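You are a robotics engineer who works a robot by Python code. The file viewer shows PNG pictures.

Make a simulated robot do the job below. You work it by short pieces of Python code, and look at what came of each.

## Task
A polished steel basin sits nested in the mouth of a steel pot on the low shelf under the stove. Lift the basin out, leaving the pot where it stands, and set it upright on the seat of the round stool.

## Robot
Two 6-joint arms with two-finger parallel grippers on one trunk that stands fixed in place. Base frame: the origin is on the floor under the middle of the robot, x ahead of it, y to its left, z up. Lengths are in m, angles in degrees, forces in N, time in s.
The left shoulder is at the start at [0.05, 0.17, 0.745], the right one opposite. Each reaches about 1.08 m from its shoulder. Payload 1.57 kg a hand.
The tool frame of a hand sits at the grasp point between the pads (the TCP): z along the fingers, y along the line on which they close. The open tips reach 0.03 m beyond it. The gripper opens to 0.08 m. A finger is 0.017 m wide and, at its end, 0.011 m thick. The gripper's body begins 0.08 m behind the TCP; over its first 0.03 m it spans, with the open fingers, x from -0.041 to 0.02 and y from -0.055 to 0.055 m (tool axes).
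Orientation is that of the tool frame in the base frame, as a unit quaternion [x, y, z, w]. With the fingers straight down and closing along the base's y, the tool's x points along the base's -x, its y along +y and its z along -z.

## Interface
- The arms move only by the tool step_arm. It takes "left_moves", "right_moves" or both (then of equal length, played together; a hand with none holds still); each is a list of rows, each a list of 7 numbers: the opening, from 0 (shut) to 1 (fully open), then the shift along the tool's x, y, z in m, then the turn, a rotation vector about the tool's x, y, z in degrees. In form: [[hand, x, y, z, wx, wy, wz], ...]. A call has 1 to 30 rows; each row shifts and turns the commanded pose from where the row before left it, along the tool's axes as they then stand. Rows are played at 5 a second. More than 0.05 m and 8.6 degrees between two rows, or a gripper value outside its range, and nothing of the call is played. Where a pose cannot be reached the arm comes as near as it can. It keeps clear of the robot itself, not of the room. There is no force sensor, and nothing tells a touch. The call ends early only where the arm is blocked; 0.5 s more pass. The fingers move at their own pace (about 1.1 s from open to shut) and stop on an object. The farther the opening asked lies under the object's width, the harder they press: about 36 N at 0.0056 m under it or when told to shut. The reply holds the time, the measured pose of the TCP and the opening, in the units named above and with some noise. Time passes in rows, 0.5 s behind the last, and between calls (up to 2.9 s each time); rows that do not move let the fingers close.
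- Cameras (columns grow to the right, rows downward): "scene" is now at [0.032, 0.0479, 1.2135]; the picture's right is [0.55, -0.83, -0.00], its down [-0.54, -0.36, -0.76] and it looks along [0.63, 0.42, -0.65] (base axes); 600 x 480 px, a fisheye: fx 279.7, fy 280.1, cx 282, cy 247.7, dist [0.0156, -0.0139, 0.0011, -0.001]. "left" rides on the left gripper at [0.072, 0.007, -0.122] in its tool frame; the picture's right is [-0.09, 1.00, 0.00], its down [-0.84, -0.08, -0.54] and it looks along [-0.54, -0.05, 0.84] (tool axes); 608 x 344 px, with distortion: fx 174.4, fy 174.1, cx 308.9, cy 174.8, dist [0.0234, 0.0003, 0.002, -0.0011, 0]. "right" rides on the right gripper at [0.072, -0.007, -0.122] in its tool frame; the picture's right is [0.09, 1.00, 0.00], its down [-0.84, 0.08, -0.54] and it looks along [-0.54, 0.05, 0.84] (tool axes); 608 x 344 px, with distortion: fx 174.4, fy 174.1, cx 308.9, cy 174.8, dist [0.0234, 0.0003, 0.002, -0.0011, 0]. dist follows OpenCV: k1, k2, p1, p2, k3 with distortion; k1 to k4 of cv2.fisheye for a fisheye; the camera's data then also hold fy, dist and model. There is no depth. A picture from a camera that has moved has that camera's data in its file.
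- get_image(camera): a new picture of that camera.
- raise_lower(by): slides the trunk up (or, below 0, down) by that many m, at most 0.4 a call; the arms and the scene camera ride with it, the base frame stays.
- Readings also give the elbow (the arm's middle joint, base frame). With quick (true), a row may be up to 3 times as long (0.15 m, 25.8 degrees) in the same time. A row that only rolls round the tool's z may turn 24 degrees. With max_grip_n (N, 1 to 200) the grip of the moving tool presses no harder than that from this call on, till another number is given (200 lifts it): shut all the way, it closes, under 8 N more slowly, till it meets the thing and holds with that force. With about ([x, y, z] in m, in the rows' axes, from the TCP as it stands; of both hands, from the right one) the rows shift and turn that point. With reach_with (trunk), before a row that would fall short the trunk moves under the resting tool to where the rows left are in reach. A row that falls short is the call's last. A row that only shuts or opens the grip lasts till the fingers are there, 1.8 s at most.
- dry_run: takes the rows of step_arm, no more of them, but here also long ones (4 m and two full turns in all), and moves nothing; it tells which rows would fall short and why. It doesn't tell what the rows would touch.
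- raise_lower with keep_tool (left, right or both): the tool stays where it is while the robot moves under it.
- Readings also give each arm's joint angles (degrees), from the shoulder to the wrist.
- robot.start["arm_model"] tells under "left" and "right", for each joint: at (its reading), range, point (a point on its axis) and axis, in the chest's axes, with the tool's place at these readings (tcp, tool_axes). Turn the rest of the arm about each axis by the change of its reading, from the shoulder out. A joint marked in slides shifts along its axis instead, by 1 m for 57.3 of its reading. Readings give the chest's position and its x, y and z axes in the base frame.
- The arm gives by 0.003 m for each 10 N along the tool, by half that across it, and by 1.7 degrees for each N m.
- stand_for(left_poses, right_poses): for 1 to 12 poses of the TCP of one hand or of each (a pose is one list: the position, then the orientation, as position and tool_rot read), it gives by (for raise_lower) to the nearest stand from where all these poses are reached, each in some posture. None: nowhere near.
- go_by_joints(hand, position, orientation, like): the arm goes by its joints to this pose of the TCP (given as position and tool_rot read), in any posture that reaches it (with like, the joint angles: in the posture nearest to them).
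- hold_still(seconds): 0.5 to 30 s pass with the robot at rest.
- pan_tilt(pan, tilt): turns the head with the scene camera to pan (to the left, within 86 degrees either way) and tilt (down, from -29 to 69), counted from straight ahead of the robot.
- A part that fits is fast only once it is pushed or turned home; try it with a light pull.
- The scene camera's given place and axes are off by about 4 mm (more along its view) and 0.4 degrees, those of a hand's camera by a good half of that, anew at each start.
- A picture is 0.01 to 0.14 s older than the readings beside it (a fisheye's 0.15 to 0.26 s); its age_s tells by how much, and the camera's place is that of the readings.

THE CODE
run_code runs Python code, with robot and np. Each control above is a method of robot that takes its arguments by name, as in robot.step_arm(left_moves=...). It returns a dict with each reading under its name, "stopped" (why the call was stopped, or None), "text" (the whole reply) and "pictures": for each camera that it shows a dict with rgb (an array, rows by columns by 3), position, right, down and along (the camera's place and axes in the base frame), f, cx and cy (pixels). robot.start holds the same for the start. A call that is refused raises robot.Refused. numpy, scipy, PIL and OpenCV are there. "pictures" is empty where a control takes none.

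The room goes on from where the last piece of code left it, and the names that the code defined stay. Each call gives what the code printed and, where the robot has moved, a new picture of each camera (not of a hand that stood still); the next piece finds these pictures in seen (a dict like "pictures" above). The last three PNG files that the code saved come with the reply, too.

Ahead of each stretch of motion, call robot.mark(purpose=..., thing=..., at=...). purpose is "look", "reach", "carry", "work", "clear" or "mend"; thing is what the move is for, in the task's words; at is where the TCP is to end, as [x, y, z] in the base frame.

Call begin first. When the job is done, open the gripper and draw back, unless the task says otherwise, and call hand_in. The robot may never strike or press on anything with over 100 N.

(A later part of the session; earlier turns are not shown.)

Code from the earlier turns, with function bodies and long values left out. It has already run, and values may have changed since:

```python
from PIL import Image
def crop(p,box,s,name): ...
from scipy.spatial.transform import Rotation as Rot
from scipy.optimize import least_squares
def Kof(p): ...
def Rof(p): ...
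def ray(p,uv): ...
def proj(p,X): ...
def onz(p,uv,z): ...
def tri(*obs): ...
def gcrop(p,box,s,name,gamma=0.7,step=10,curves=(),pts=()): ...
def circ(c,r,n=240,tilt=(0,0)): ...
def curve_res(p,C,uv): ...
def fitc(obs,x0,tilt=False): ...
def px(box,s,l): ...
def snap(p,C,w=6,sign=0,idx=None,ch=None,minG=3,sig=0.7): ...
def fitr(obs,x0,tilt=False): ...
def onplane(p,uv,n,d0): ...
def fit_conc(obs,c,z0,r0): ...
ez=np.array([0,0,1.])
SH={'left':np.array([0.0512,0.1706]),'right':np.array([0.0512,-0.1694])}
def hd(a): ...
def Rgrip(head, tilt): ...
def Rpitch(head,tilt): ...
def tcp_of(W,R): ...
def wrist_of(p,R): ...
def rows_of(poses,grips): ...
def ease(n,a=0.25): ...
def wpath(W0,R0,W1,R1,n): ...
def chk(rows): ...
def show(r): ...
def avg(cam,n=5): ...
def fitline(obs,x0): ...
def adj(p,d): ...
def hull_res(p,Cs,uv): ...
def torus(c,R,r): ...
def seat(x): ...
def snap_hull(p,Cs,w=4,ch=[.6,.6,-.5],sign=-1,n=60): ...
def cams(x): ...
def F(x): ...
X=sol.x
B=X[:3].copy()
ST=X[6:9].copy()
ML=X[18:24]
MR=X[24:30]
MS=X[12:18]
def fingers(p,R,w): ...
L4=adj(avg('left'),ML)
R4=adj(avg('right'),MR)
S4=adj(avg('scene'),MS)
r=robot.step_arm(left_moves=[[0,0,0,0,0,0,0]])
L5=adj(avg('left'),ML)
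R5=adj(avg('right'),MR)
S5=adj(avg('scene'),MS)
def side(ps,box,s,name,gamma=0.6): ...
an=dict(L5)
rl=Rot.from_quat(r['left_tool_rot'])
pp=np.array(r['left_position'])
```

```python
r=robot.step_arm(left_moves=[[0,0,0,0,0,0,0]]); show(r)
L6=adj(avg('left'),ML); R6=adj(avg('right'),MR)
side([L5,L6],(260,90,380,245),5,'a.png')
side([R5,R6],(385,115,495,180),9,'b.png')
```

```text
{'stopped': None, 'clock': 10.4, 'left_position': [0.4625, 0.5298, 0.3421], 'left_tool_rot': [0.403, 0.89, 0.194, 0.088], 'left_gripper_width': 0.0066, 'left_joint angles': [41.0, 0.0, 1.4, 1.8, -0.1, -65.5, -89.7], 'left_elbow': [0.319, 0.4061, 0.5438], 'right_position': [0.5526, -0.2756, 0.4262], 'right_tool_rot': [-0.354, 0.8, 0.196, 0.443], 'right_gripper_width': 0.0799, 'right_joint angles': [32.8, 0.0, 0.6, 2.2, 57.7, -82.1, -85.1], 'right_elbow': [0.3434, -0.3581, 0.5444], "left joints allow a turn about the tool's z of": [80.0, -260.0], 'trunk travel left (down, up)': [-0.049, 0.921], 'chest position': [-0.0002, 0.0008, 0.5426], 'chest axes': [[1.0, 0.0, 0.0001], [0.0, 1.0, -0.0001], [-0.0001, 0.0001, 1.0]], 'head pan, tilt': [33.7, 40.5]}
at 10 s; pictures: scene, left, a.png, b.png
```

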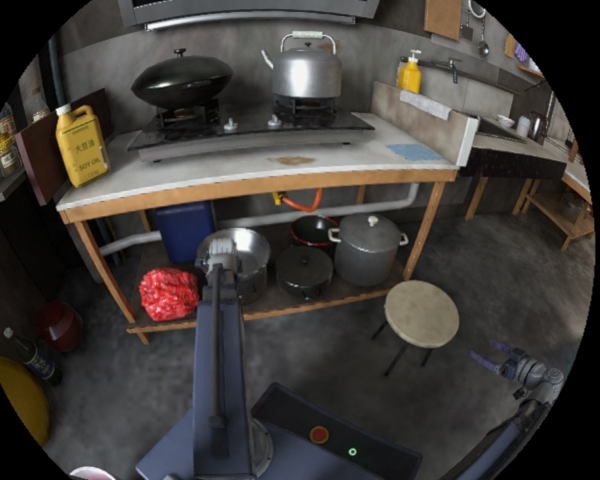

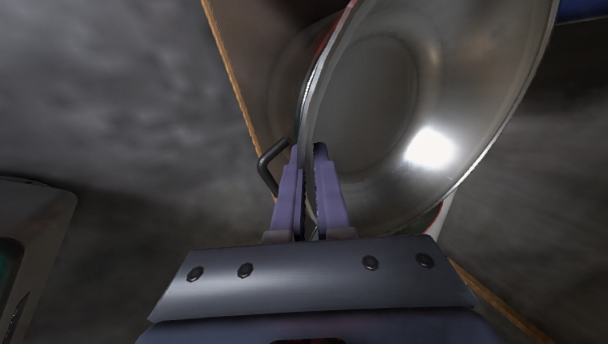

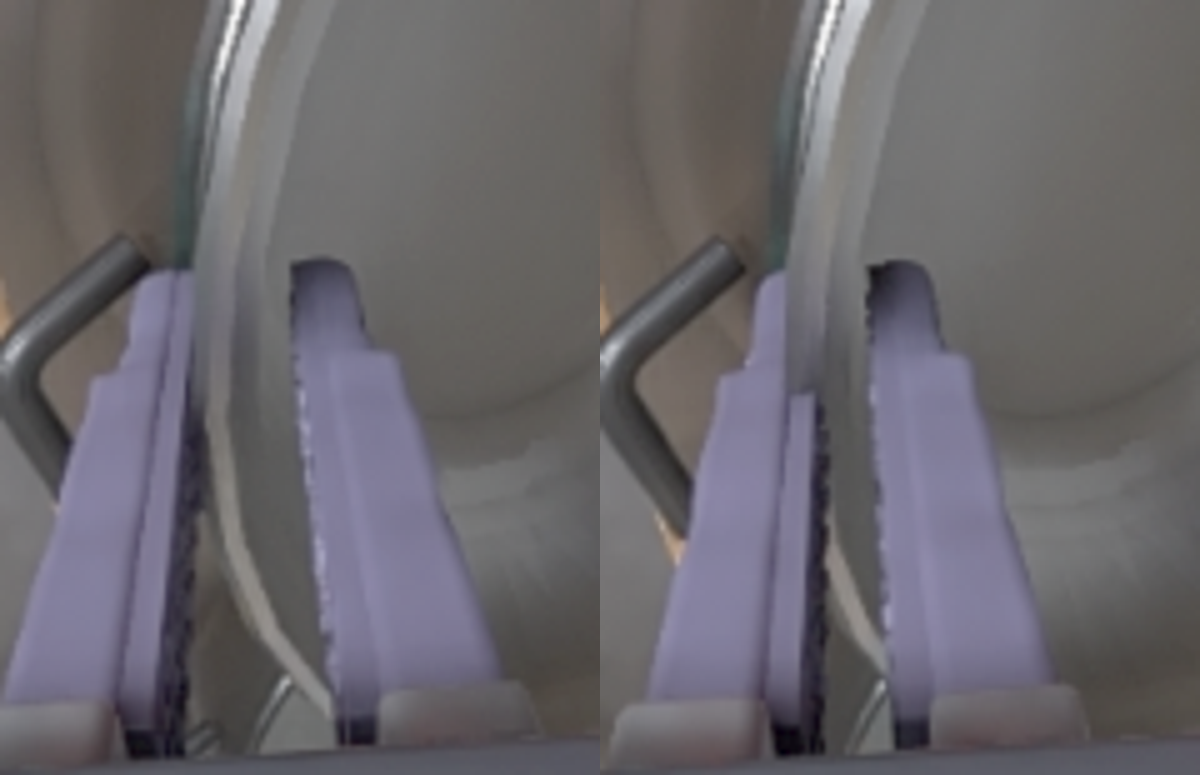

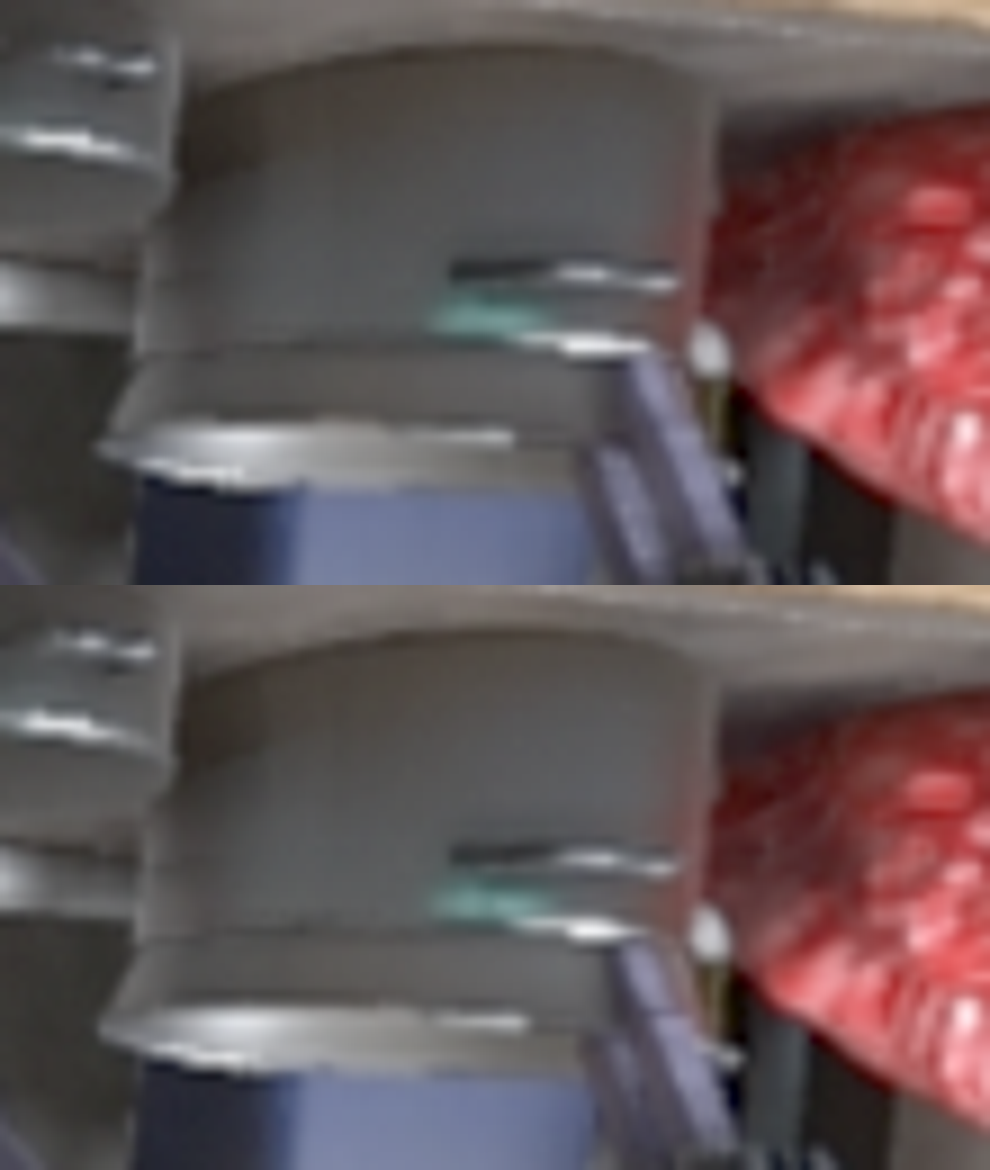

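```python
robot.mark(purpose='carry',thing='basin',at=[0.463,0.530,0.422])
r=robot.raise_lower(by=0.022); show(r)
L7=adj(avg('left'),ML); R7=adj(avg('right'),MR); S7=adj(avg('scene'),MS)
pc=np.array([B[0]-0.003,B[1]-0.003])
gcrop(R7,(385,100,505,190),9,'a.png',curves=[circ([*pc,X[4]],X[5]),circ([*pc,0.158],0.112)],step=0)
gcrop(R6,(385,100,505,190),9,'b.png',curves=[circ([*pc,X[4]],X[5]),circ([*pc,0.158],0.112)],step=0)
an=dict(L7); an['rgb']=np.dstack([L6['rgb'].mean(2),L7['rgb'].mean(2),L7['rgb'].mean(2)]).astype(np.uint8)
gcrop(an,(180,0,608,260),3,'c.png',step=0)
```

```text
{'stopped': None, 'clock': 11.5, 'left_position': [0.4632, 0.5287, 0.3634], 'left_tool_rot': [0.405, 0.891, 0.188, 0.087], 'left_gripper_width': 0.0065, 'left_joint angles': [41.0, 0.0, 1.5, 1.9, 0.0, -66.1, -89.9], 'left_elbow': [0.3196, 0.4047, 0.5634], 'right_position': [0.553, -0.2746, 0.4488], 'right_tool_rot': [-0.354, 0.799, 0.196, 0.444], 'right_gripper_width': 0.0799, 'right_joint angles': [32.8, 0.0, 0.6, 2.2, 57.8, -82.1, -85.1], 'right_elbow': [0.3413, -0.3575, 0.5659], 'trunk travel left (down, up)': [-0.071, 0.899], 'chest position': [0.0002, 0.0003, 0.5637], 'chest axes': [[1.0, 0.0, -0.0001], [0.0, 1.0, -0.0003], [0.0001, 0.0003, 1.0]], 'head pan, tilt': [33.7, 40.5]}
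at 11 s; pictures: scene, right, left, a.png, b.png, c.png
```

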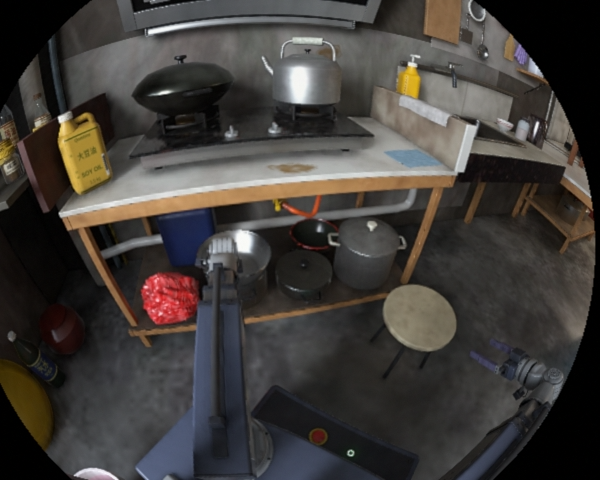

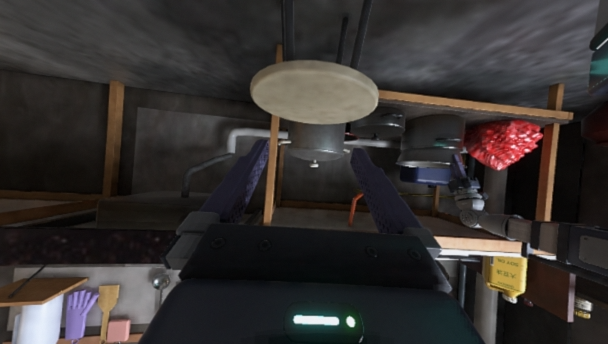

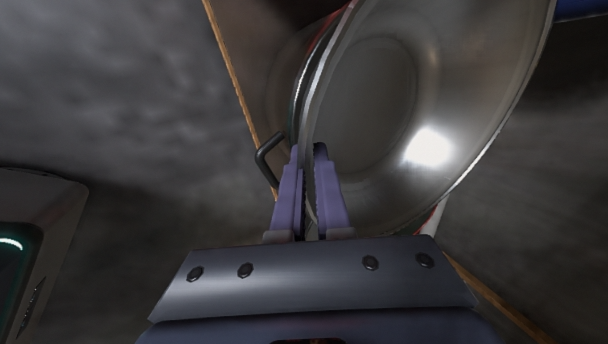

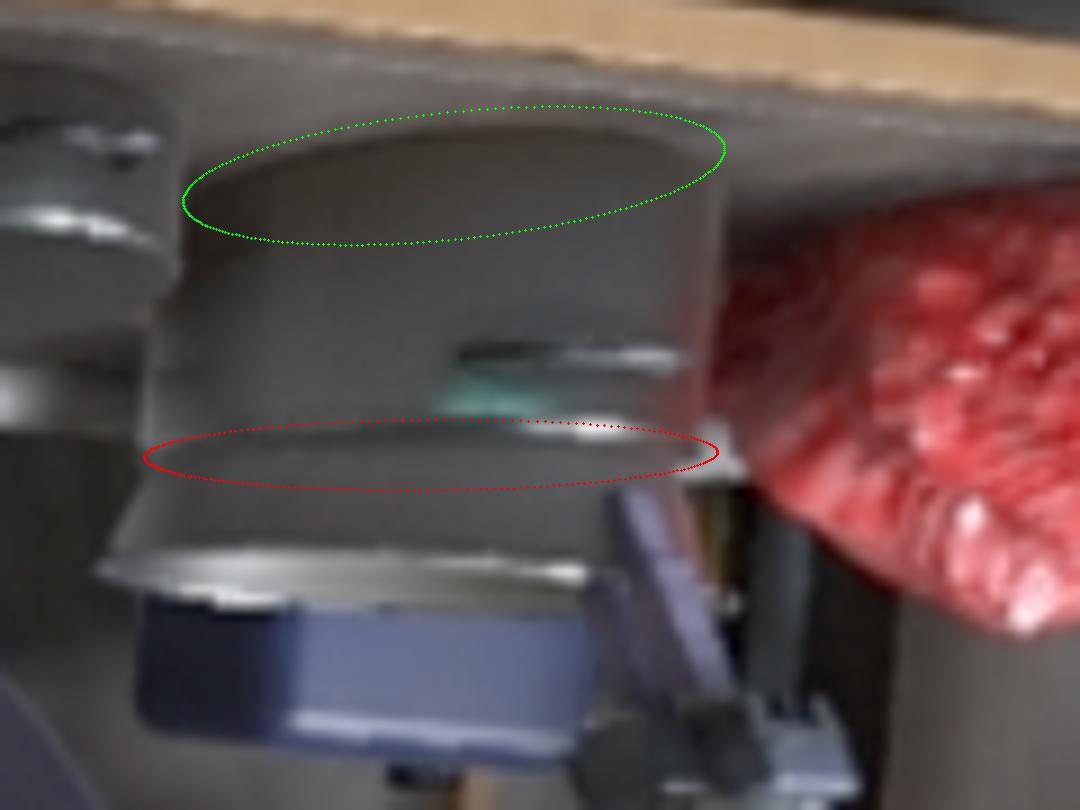

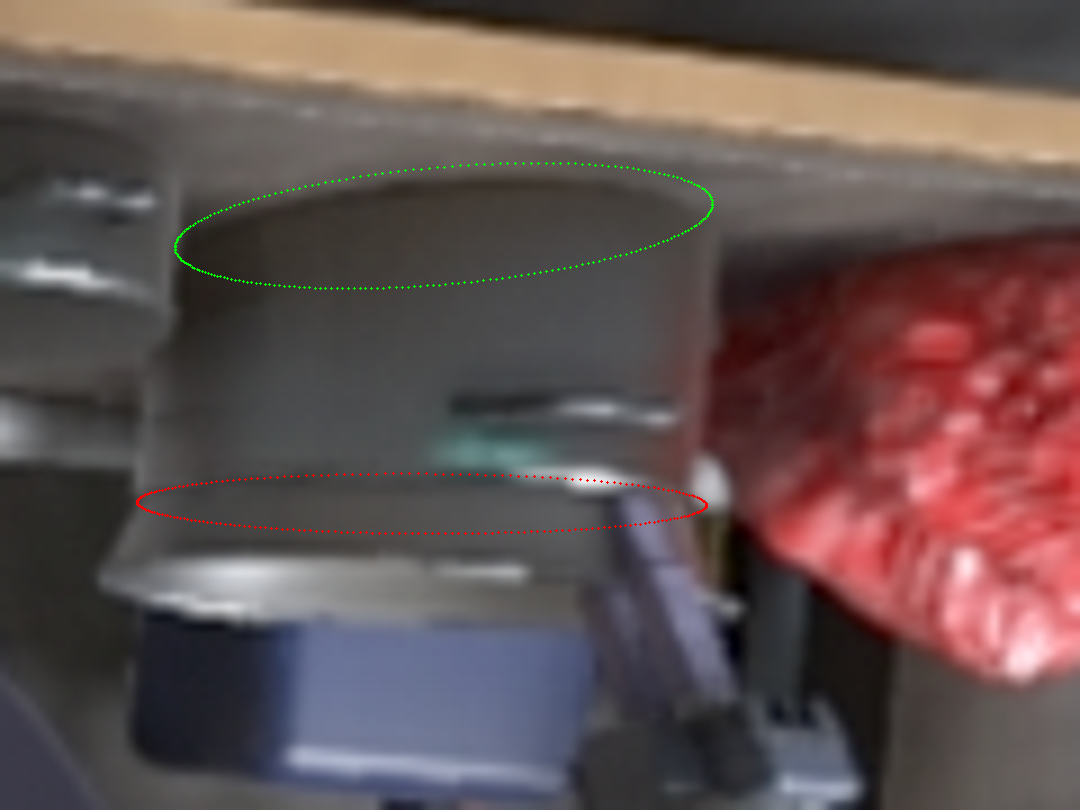

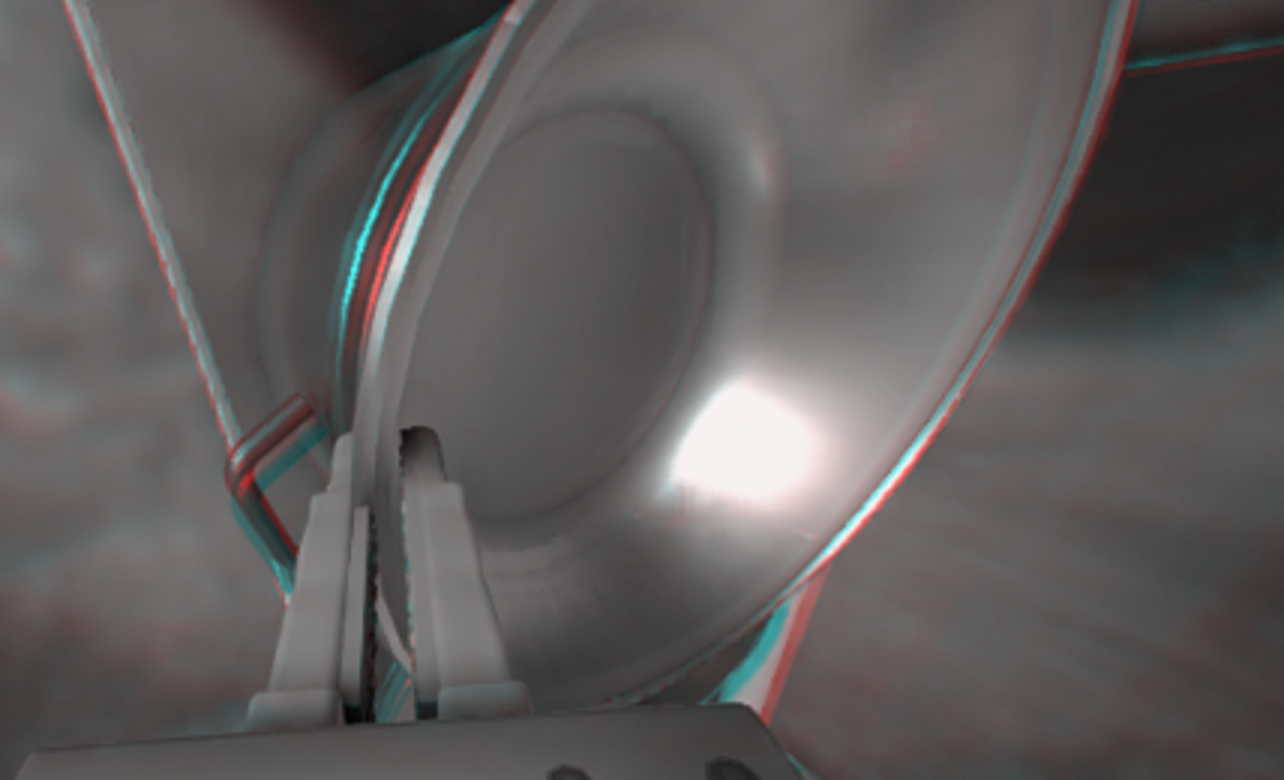

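```python
r=robot.raise_lower(by=0.06); show(r)
L8=adj(avg('left'),ML); R8=adj(avg('right'),MR); S8=adj(avg('scene'),MS)
gcrop(R8,(385,90,505,180),9,'a.png',curves=[circ([*pc,X[4]],X[5])])
gcrop(L8,(270,0,600,250),4,'b.png')
gcrop(S8,(190,215,285,315),9,'c.png')
```

```text
{'stopped': None, 'clock': 12.7, 'left_position': [0.4643, 0.5286, 0.4225], 'left_tool_rot': [0.405, 0.89, 0.189, 0.087], 'left_gripper_width': 0.0066, 'left_joint angles': [41.0, 0.0, 1.5, 1.9, 0.1, -66.0, -89.9], 'left_elbow': [0.3226, 0.4043, 0.6265], 'right_position': [0.5522, -0.2744, 0.5079], 'right_tool_rot': [-0.354, 0.799, 0.196, 0.444], 'right_gripper_width': 0.0799, 'right_joint angles': [32.8, 0.0, 0.6, 2.2, 57.7, -82.0, -85.1], 'right_elbow': [0.3404, -0.3567, 0.6258], 'trunk travel left (down, up)': [-0.131, 0.839], 'chest position': [0.0, 0.0012, 0.6237], 'chest axes': [[1.0, 0.0, -0.0001], [0.0, 1.0, -0.0003], [0.0001, 0.0003, 1.0]], 'head pan, tilt': [33.7, 40.5]}
at 13 s; pictures: scene, right, left, a.png, b.png, c.png
```

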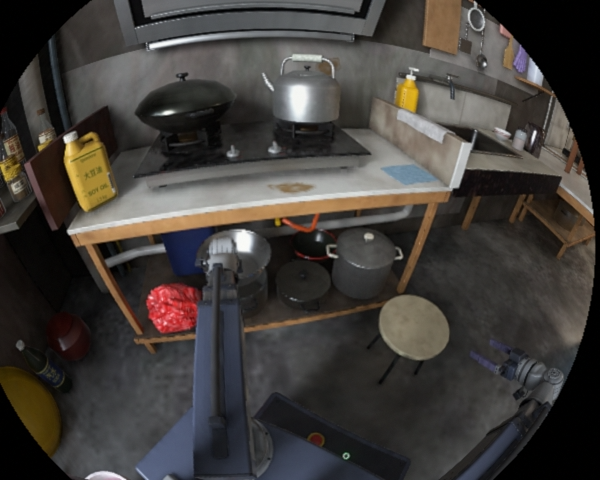

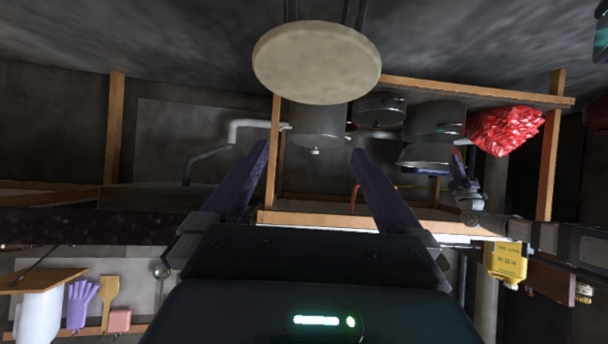

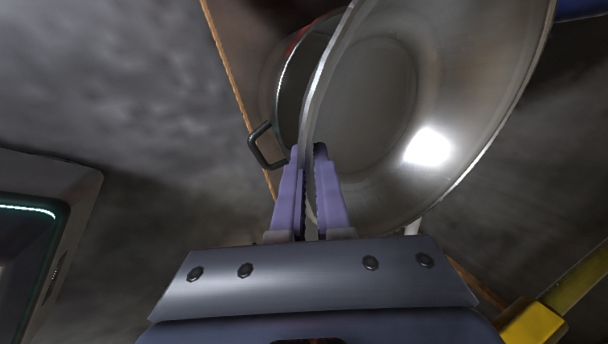

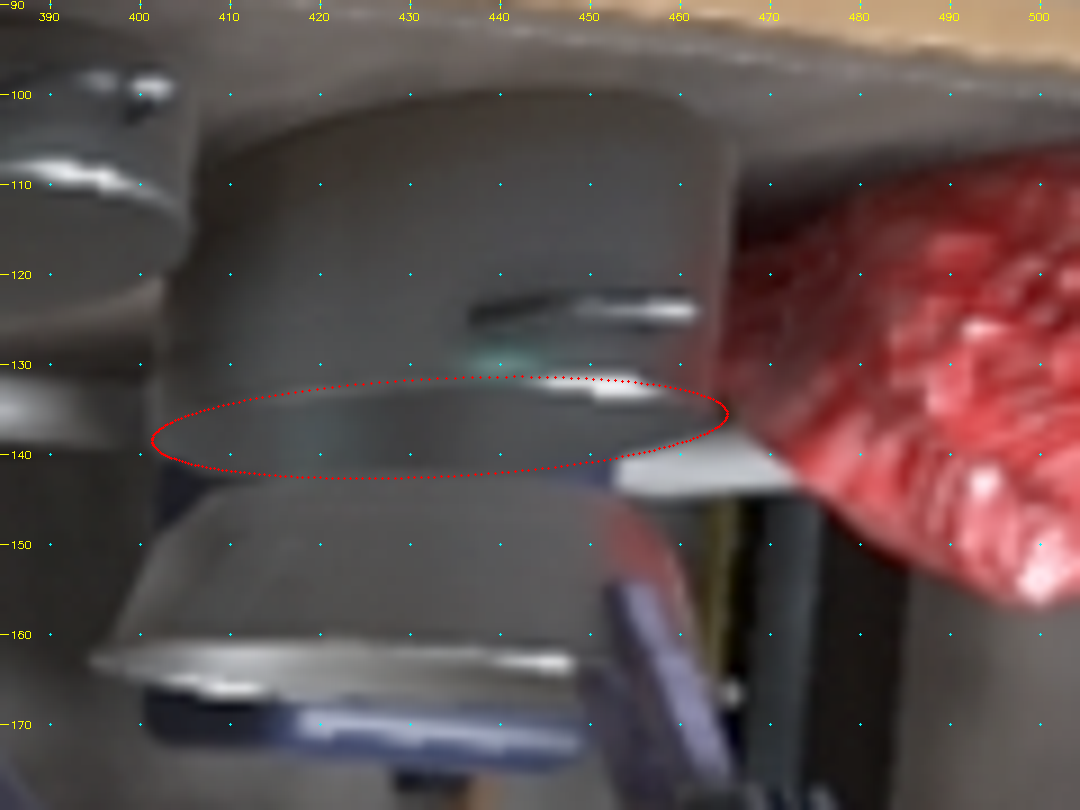

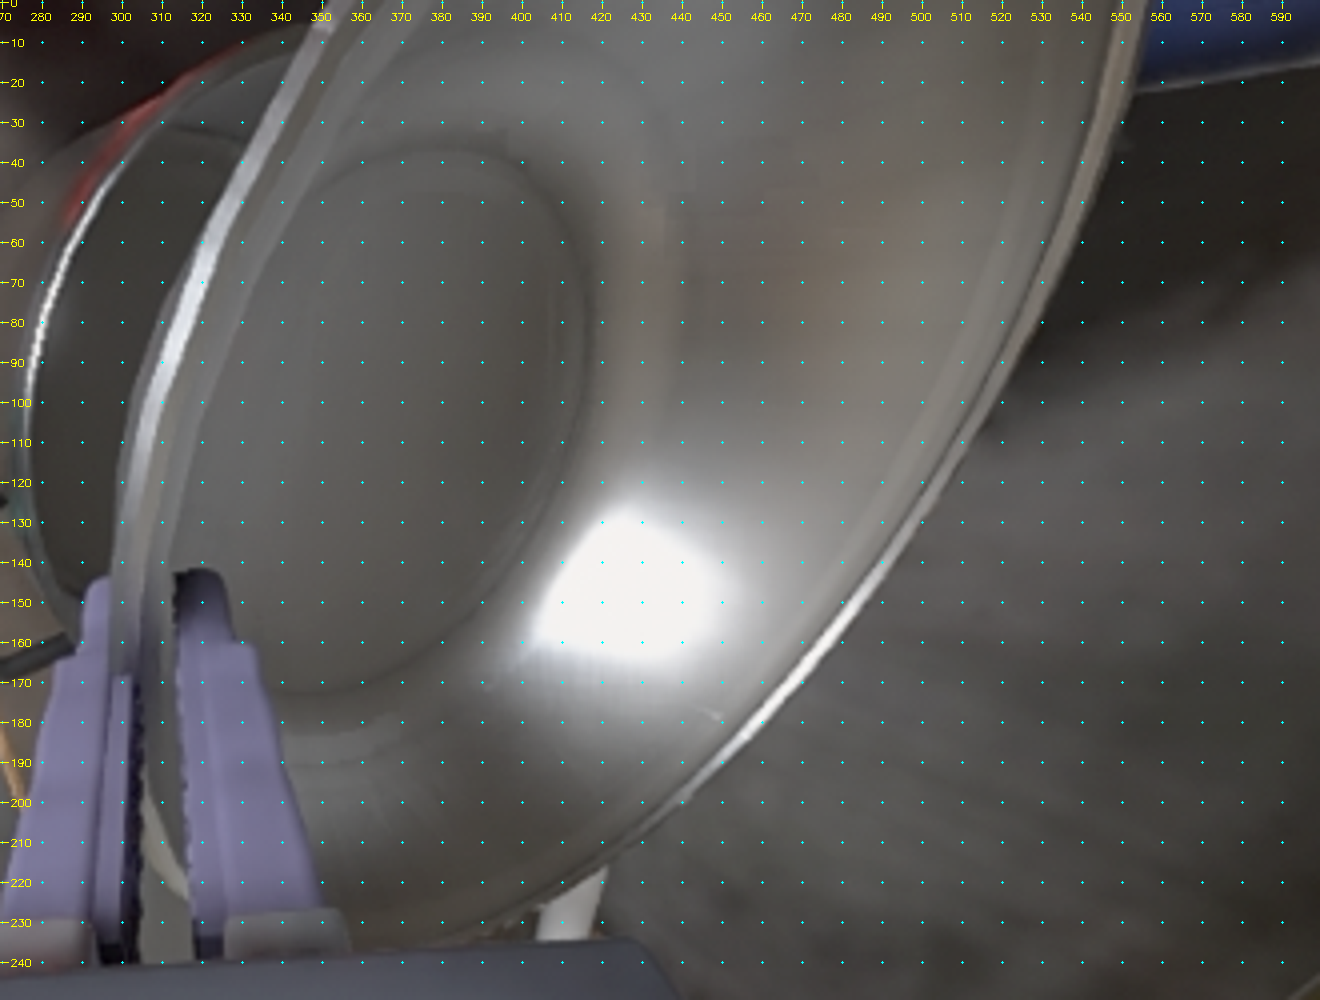

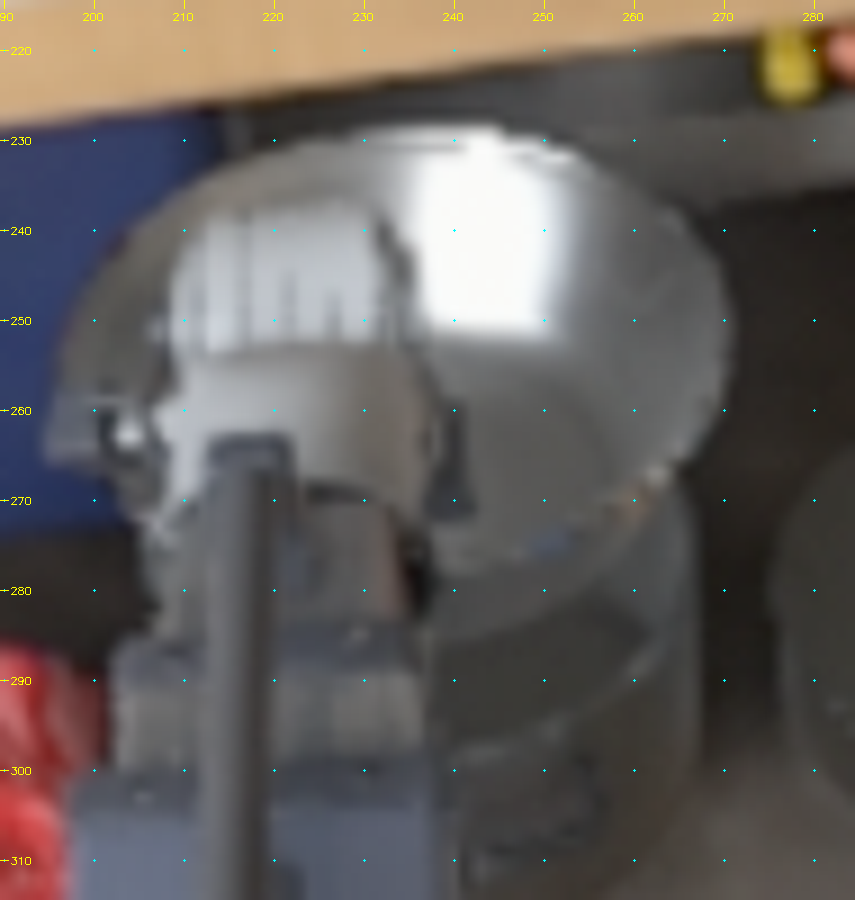

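```python
def ring(c,tl,dz,R,n=120):
    return Rot.from_rotvec([tl[0],tl[1],0]).apply(circ([0,0,dz],R,n))+c
def rimC(c,tl): return [ring(c,tl,0.003*np.sin(a),X[3]-0.003+0.003*np.cos(a)) for a in np.radians([-80,-40,0,40,80])]
o_l=px((270,0),4,[(310,10),(255,110),(195,230),(145,350),(120,450),(111,560),(1143,20),(1120,140),(1080,250),(1020,370),(940,500),(850,620),(760,725),(680,805),(580,880),(510,915)])
o_r=px((385,90),9,[(88,660),(160,644),(260,641),(400,646),(540,652),(160,688),(240,702),(400,706)])
o_s=px((190,215),9,[(60,345),(100,260),(190,185),(300,140),(450,124),(560,147),(670,210),(720,280),(735,340),(710,430),(650,500),(560,555),(470,578)])
def Fb(x): return np.r_[hull_res(L8,rimC(x[:3],x[3:5]),o_l),hull_res(R8,rimC(x[:3],x[3:5]),o_r),hull_res(S8,rimC(x[:3],x[3:5]),o_s)]
s_=least_squares(Fb,[0.557,0.61,0.43,0,0],x_scale=0.01); xh=s_.x; print(xh[:3].round(4),np.degrees(xh[3:]).round(2),s_.fun.round(1))
s2=least_squares(lambda x:hull_res(L8,rimC(x[:3],x[3:5]),o_l),xh,x_scale=0.01); print('left only',s2.x[:3].round(4),np.degrees(s2.x[3:]).round(2))
s2=least_squares(lambda x:hull_res(adj(L4,np.zeros(6)),rimC(x[:3],x[3:5]),px((180,0),3,[(530,8),(470,130),(420,240),(392,360),(380,470),(388,560),(420,660),(1155,20),(1125,150),(1060,280),(990,400),(900,520),(810,610),(740,660)])),[*B,0,0],x_scale=0.01); print('before grasp, left only',s2.x[:3].round(4),np.degrees(s2.x[3:]).round(2))
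prof=[(-0.02,0.123),(-0.05,0.113),(-0.07,0.104),(-0.085,0.092),(-0.092,0.075)]
gcrop(R8,(385,120,485,180),11,'a.png',curves=[ring(xh[:3],xh[3:],0,X[3])]+[ring(xh[:3],xh[3:],a,b) for a,b in prof],step=0)
```

```text
[0.5584 0.6072 0.428 ] [2.04 1.11] [ 0.4 -0.4 -0.   1.1  0.6 -1.6 -1.5  1.   1.3  0.5 -0.4 -1.2 -0.9 -0.
  0.1 -0.7  1.3 -0.8 -1.  -1.4 -1.1  0.6  0.9 -0.1 -0.2 -0.   0.1  0.4
  0.8  0.6  0.5  0.6  0.9  0.8  0.6  0.5 -0.2]
left only [0.5589 0.6083 0.4269] [2.19 0.77]
before grasp, left only [0.5625 0.6122 0.3543] [ 0.7  -0.37]
at 13 s; pictures: a.png
```

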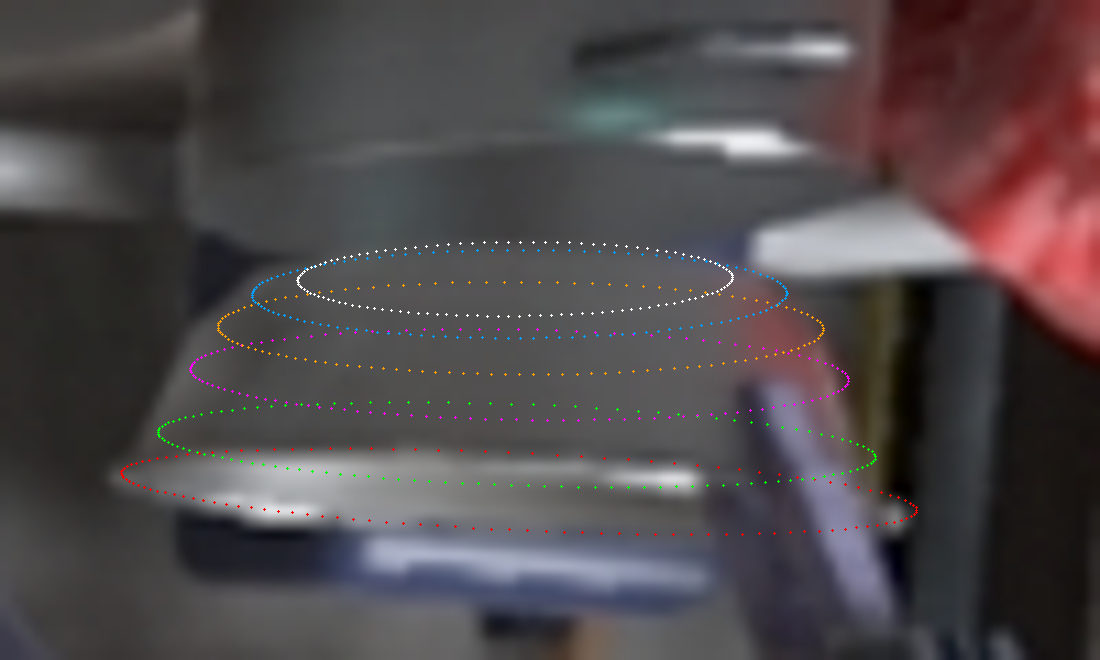

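```python
def tool_from_cam(p,M=None):
    return None
pm=np.array([0.4638,0.5287,0.4228]); Rm=Rot.from_quat([0.405,0.8903,0.1887,0.087])
Rc=Rot.from_quat([0.4038,0.89,0.194,0.088])   # command, as taken over at the stop
sag=Rm*Rc.inv(); print('sag',sag.as_rotvec(degrees=True))
cb_t=Rm.inv().apply(xh[:3]-pm); Rb_t=Rm.inv()*Rot.from_rotvec([np.radians(1.9),np.radians(1.1),0])
def carry(Rc,n=20,dz=0.0):
    W0=wrist_of(pm,Rm); pc0=tcp_of(W0,Rc)
    y0=np.arctan2(*(W0[:2]-SH['left'])[::-1]); r0=np.linalg.norm(W0[:2]-SH['left'])
    lev=Rot.from_rotvec([-np.radians(1.9),-np.radians(1.1),0])
    dy=np.radians(-20.0)-y0
    R1=Rot.from_rotvec([0,0,dy])*lev*Rm
    W1=np.r_[ST[:2]-(R1.apply(cb_t)+0.22*R1.as_matrix()[:,2])[:2],W0[2]]
    y1=np.arctan2(*(W1[:2]-SH['left'])[::-1]); r1=np.linalg.norm(W1[:2]-SH['left'])
    out=[];cen=[]
    from scipy.interpolate import PchipInterpolator as PI
    rr=PI([0,0.25,0.66,1],[r0,0.414,0.412,r1])
    for s in ease(n,0.3):
        s=min(s,1); W=np.r_[SH['left'],W0[2]+dz*s]+float(rr(s))*hd(np.degrees(y0+(y1-y0)*s))
        T=Rot.from_rotvec([0,0,dy*s])*Rot.from_rotvec(lev.as_rotvec()*s)
        out.append((tcp_of(W,T*Rc),T*Rc)); cen.append(tcp_of(W,T*Rm)+(T*Rm).apply(cb_t))
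    return out,np.array(cen)
pl,cen=carry(Rc); lm=rows_of(pl,[0]*20); chk(lm); print(cen.round(3)); print(pl[-1][0])
print('tall pot gap (wall at its top)',(np.linalg.norm(cen[:,:2]-[0.946,0.229],axis=1)-0.13-0.107).min(),'leg',(np.linalg.norm(cen[:,:2]-[0.96,0.03],axis=1)-0.03-0.137).min())
print(robot.dry_run(left_moves=lm)['text'])
for dz in(0.03,-0.03):
    p2,_=carry(Rc); q=(p2[-1][0]+dz*ez,p2[-1][1])
    print(dz,robot.dry_run(left_moves=rows_of(p2+[q],[0]*21))['text'])
```

```text
sag [-0.48873672  0.37686278 -0.13969176]
rows 20 max step 0.0411 4.18
[[ 0.558  0.607  0.428]
 [ 0.561  0.601  0.428]
 [ 0.565  0.59   0.428]
 [ 0.572  0.568  0.428]
 [ 0.582  0.537  0.428]
 [ 0.594  0.497  0.428]
 [ 0.609  0.454  0.428]
 [ 0.627  0.412  0.428]
 [ 0.642  0.369  0.428]
 [ 0.655  0.326  0.427]
 [ 0.664  0.281  0.427]
 [ 0.67   0.236  0.427]
 [ 0.673  0.191  0.427]
 [ 0.675  0.146  0.427]
 [ 0.683  0.099  0.427]
 [ 0.694  0.052  0.427]
 [ 0.704  0.008  0.427]
 [ 0.712 -0.028  0.427]
 [ 0.716 -0.052  0.427]
 [ 0.718 -0.066  0.427]
 [ 0.719 -0.073  0.427]]
[ 0.60639425 -0.02862939  0.42322559]
tall pot gap (wall at its top) 0.03859816705285189 leg 0.08798022087646903
every row is in reach
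0.03 left hand would fall short: row 21 (row 21: the arm can't take that pose from this posture; short by 0.032 m and 0.0 degrees; no clear posture reaches the last pose from here; it does with the tool turned by [-5.0, -14.0, 1.0] degrees about the base axes; with reach_with the robot looks for a place from which the rows are in reach)
-0.03 left hand would fall short: row 21 (row 21: the arm can't take that pose from this posture; short by 0.028 m and 0.0 degrees; no clear posture reaches the last pose from here; with reach_with the robot looks for a place from which the rows are in reach)
at 13 s; pictures: scene
```

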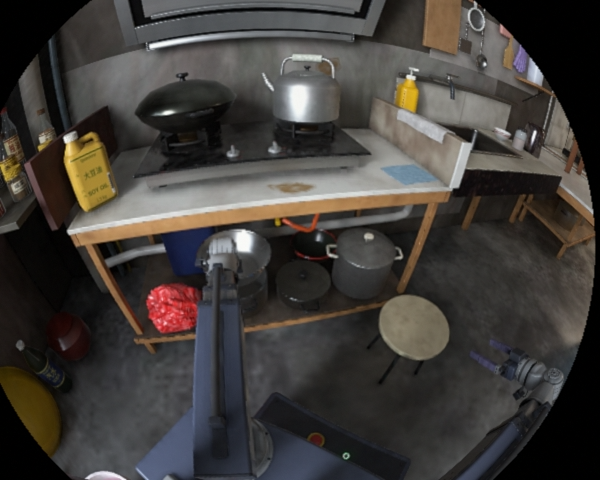

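```python
pl,cen=carry(Rc,22,-0.002); lm=rows_of(pl,[0]*22); chk(lm)
robot.mark(purpose='carry',thing='basin',at=[0.606,-0.029,0.39])
r=robot.step_arm(left_moves=lm); show(r)
L9=adj(avg('left'),ML); R9=adj(avg('right'),MR); S9=adj(avg('scene'),MS)
Rn=Rot.from_quat(r['left_tool_rot']); pn=np.array(r['left_position'])
cb=pn+Rn.apply(cb_t); nb=(Rn*Rb_t).apply(ez); tl=np.array([-nb[1],nb[0]]); print(cb,np.degrees(tl))
gcrop(R9,(235,10,405,150),7,'a.png',curves=[ring(cb,tl,0,X[3])]+[ring(cb,tl,a,b) for a,b in prof[-2:]]+seat(X[6:11])[:1])
gcrop(S9,(365,265,475,375),9,'b.png',curves=[ring(cb,tl,0,X[3])]+seat(X[6:11])[:1])
gcrop(L9,(220,0,600,250),3,'c.png',curves=[ring(cb,tl,0,X[3])]+seat(X[6:11])[:1],step=0)
```

```text
rows 22 max step 0.037 3.8
{'stopped': None, 'clock': 17.5, 'left_position': [0.6031, -0.0317, 0.4225], 'left_tool_rot': [0.798, 0.565, 0.102, 0.181], 'left_gripper_width': 0.0066, 'left_joint angles': [-19.0, 0.0, 2.7, 2.9, 2.8, -66.0, -90.9], 'left_elbow': [0.4284, 0.0403, 0.6256], 'right_position': [0.5523, -0.2749, 0.5077], 'right_tool_rot': [-0.355, 0.799, 0.197, 0.444], 'right_gripper_width': 0.0799, 'right_joint angles': [32.8, 0.0, 0.6, 2.2, 57.8, -82.0, -85.1], 'right_elbow': [0.3404, -0.3567, 0.6258], "left joints allow a turn about the tool's z of": [80.0, -260.0], 'trunk travel left (down, up)': [-0.131, 0.839], 'chest position': [0.0008, -0.0015, 0.6249], 'chest axes': [[1.0, 0.0, -0.0003], [0.0, 1.0, 0.0006], [0.0003, -0.0006, 1.0]], 'head pan, tilt': [33.7, 40.5]}
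[ 0.71769514 -0.07611134  0.42761797] [-0.21894435 -0.25083298]
at 17 s; pictures: scene, left, a.png, b.png, c.png
```

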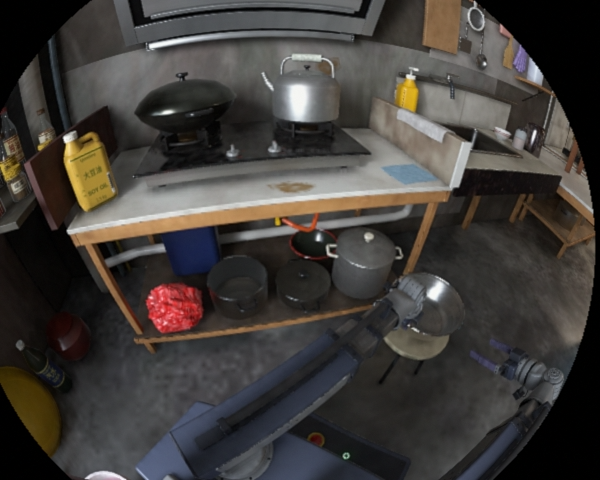

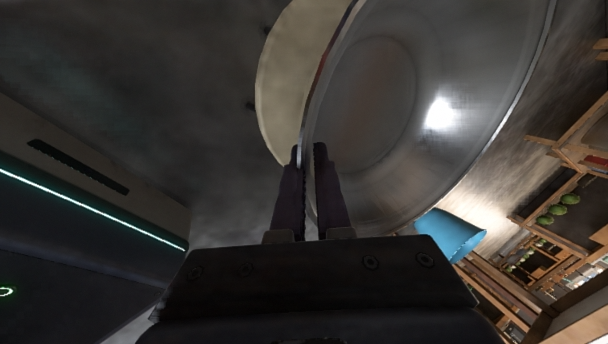

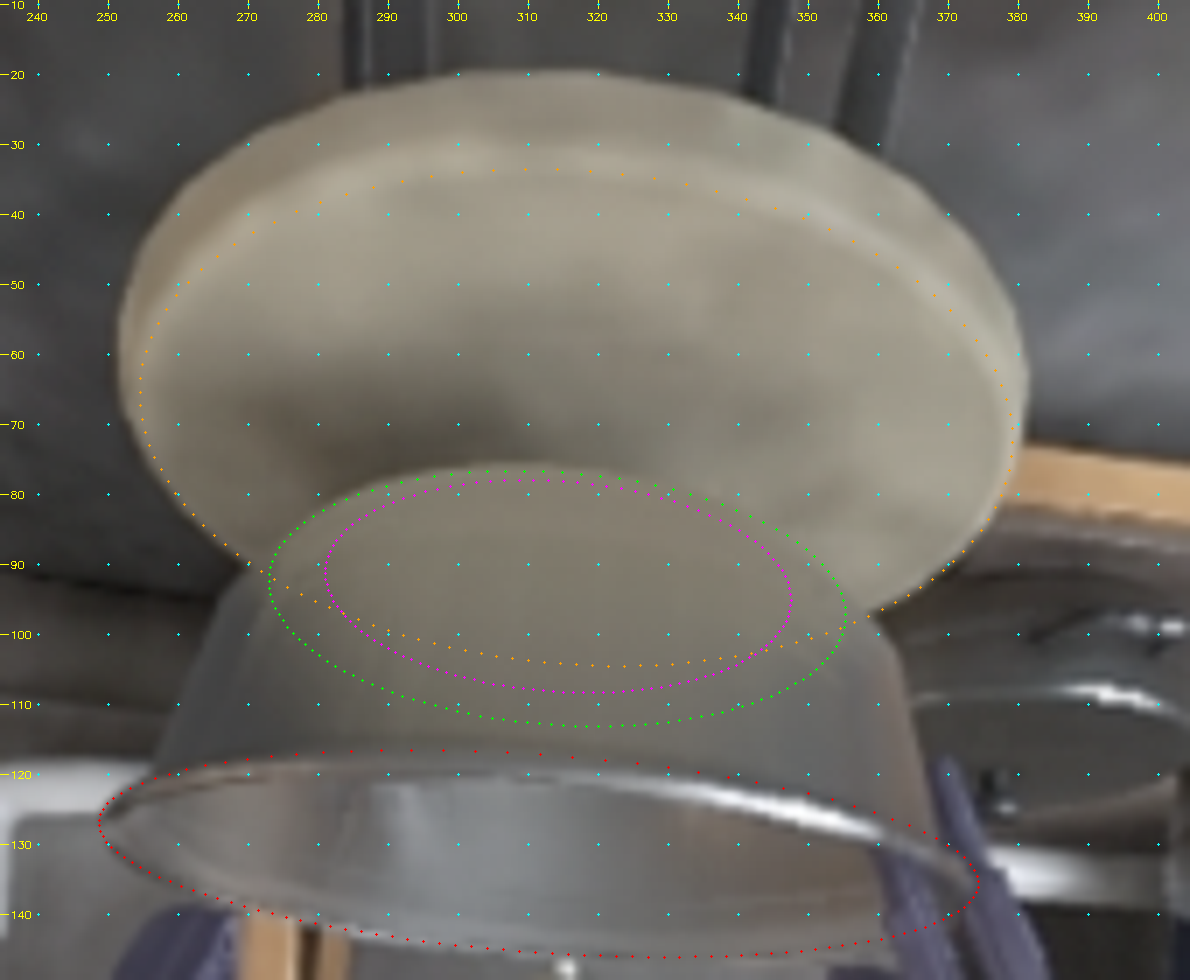

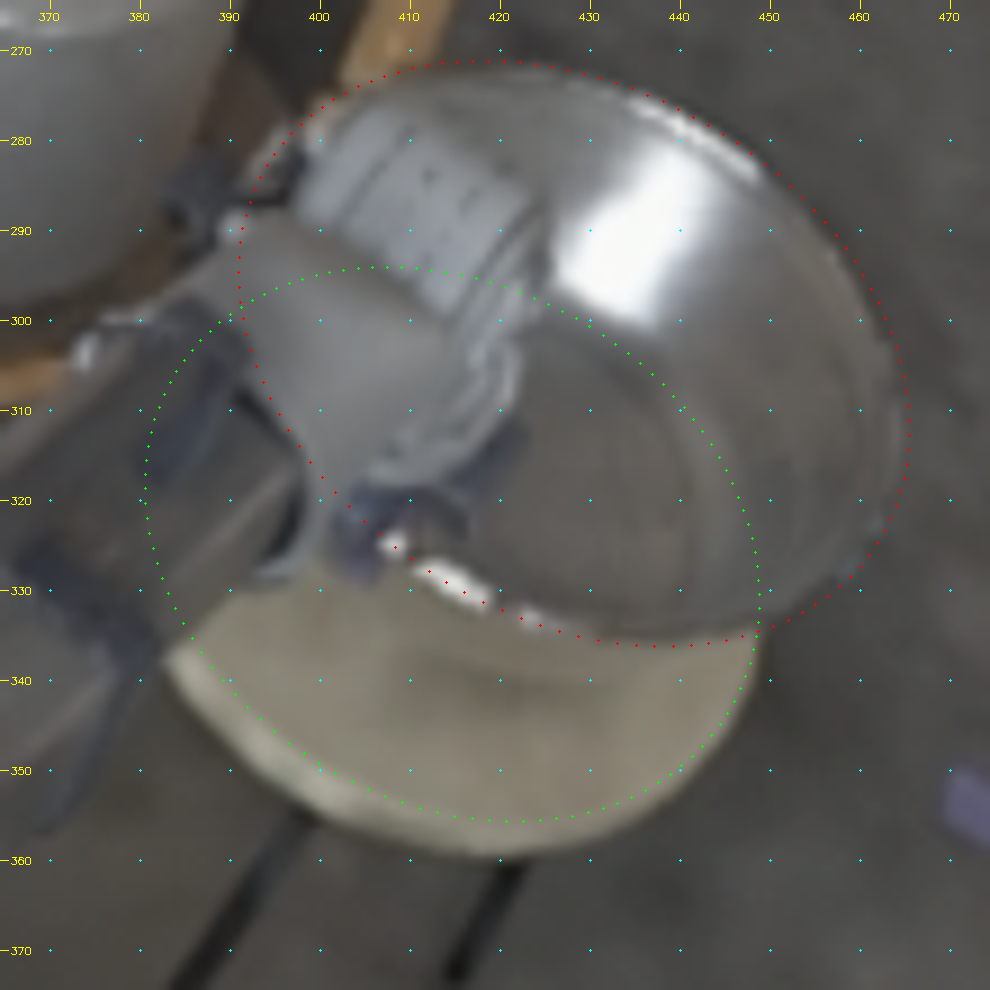

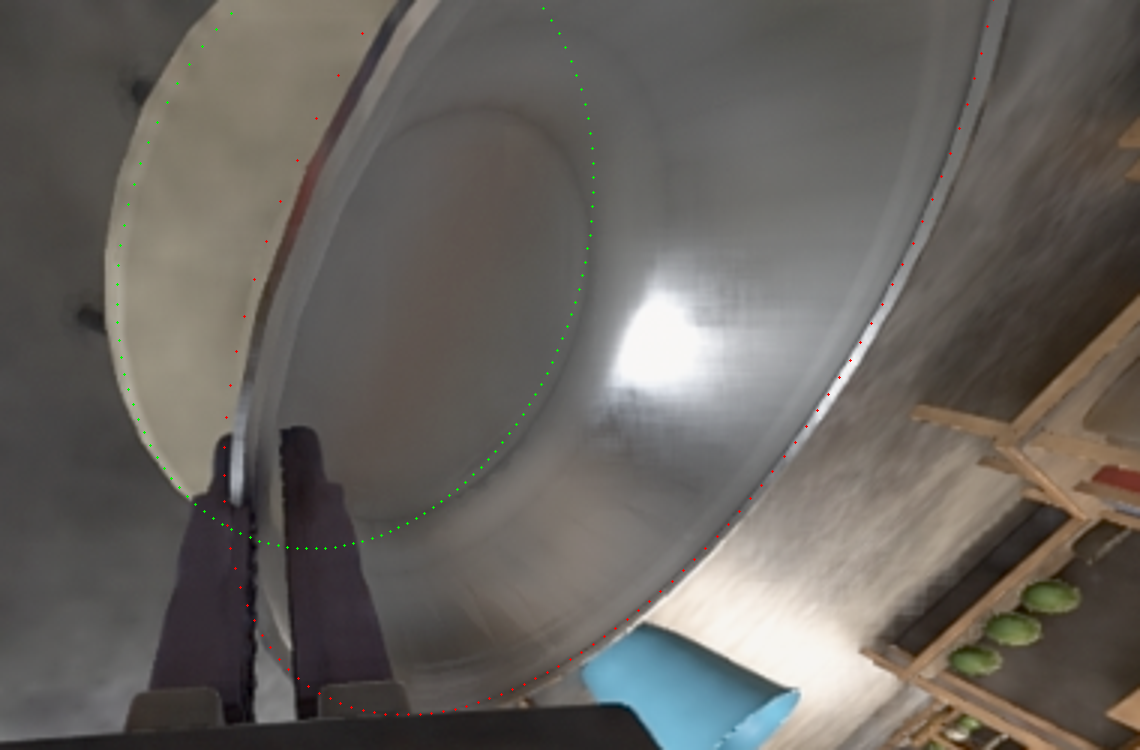

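```python
r=robot.raise_lower(by=-0.035); show(r)
L10=adj(avg('left'),ML); R10=adj(avg('right'),MR); S10=adj(avg('scene'),MS)
Rn=Rot.from_quat(r['left_tool_rot']); pn=np.array(r['left_position'])
cb=pn+Rn.apply(cb_t); nb=(Rn*Rb_t).apply(ez); tl=np.array([-nb[1],nb[0]]); print(cb,np.degrees(tl))
gcrop(R10,(235,25,405,165),7,'a.png',curves=[ring(cb,tl,0,X[3]),circ([cb[0],cb[1],0.30],0.085)]+seat(X[6:11])[:1],step=0)
an=dict(L10); an['rgb']=np.dstack([L9['rgb'].mean(2),L10['rgb'].mean(2),L10['rgb'].mean(2)]).astype(np.uint8)
gcrop(an,(180,0,608,260),3,'c.png',step=0)
```

```text
{'stopped': None, 'clock': 18.5, 'left_position': [0.6024, -0.0318, 0.3882], 'left_tool_rot': [0.798, 0.566, 0.103, 0.182], 'left_gripper_width': 0.0066, 'left_joint angles': [-19.0, 0.0, 2.7, 2.9, 2.8, -66.2, -90.9], 'left_elbow': [0.4257, 0.0429, 0.5934], 'right_position': [0.5543, -0.2749, 0.473], 'right_tool_rot': [-0.355, 0.799, 0.197, 0.444], 'right_gripper_width': 0.0799, 'right_joint angles': [32.8, 0.0, 0.6, 2.2, 57.8, -82.1, -85.1], 'right_elbow': [0.3439, -0.3619, 0.5918], 'trunk travel left (down, up)': [-0.096, 0.874], 'chest position': [-0.0008, -0.0, 0.591], 'chest axes': [[1.0, 0.0, -0.0003], [0.0, 1.0, 0.0005], [0.0003, -0.0005, 1.0]], 'head pan, tilt': [33.7, 40.5]}
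[ 0.7170604  -0.07600676  0.39361862] [-0.25677087 -0.38668833]
at 18 s; pictures: scene, right, left, a.png, c.png
```

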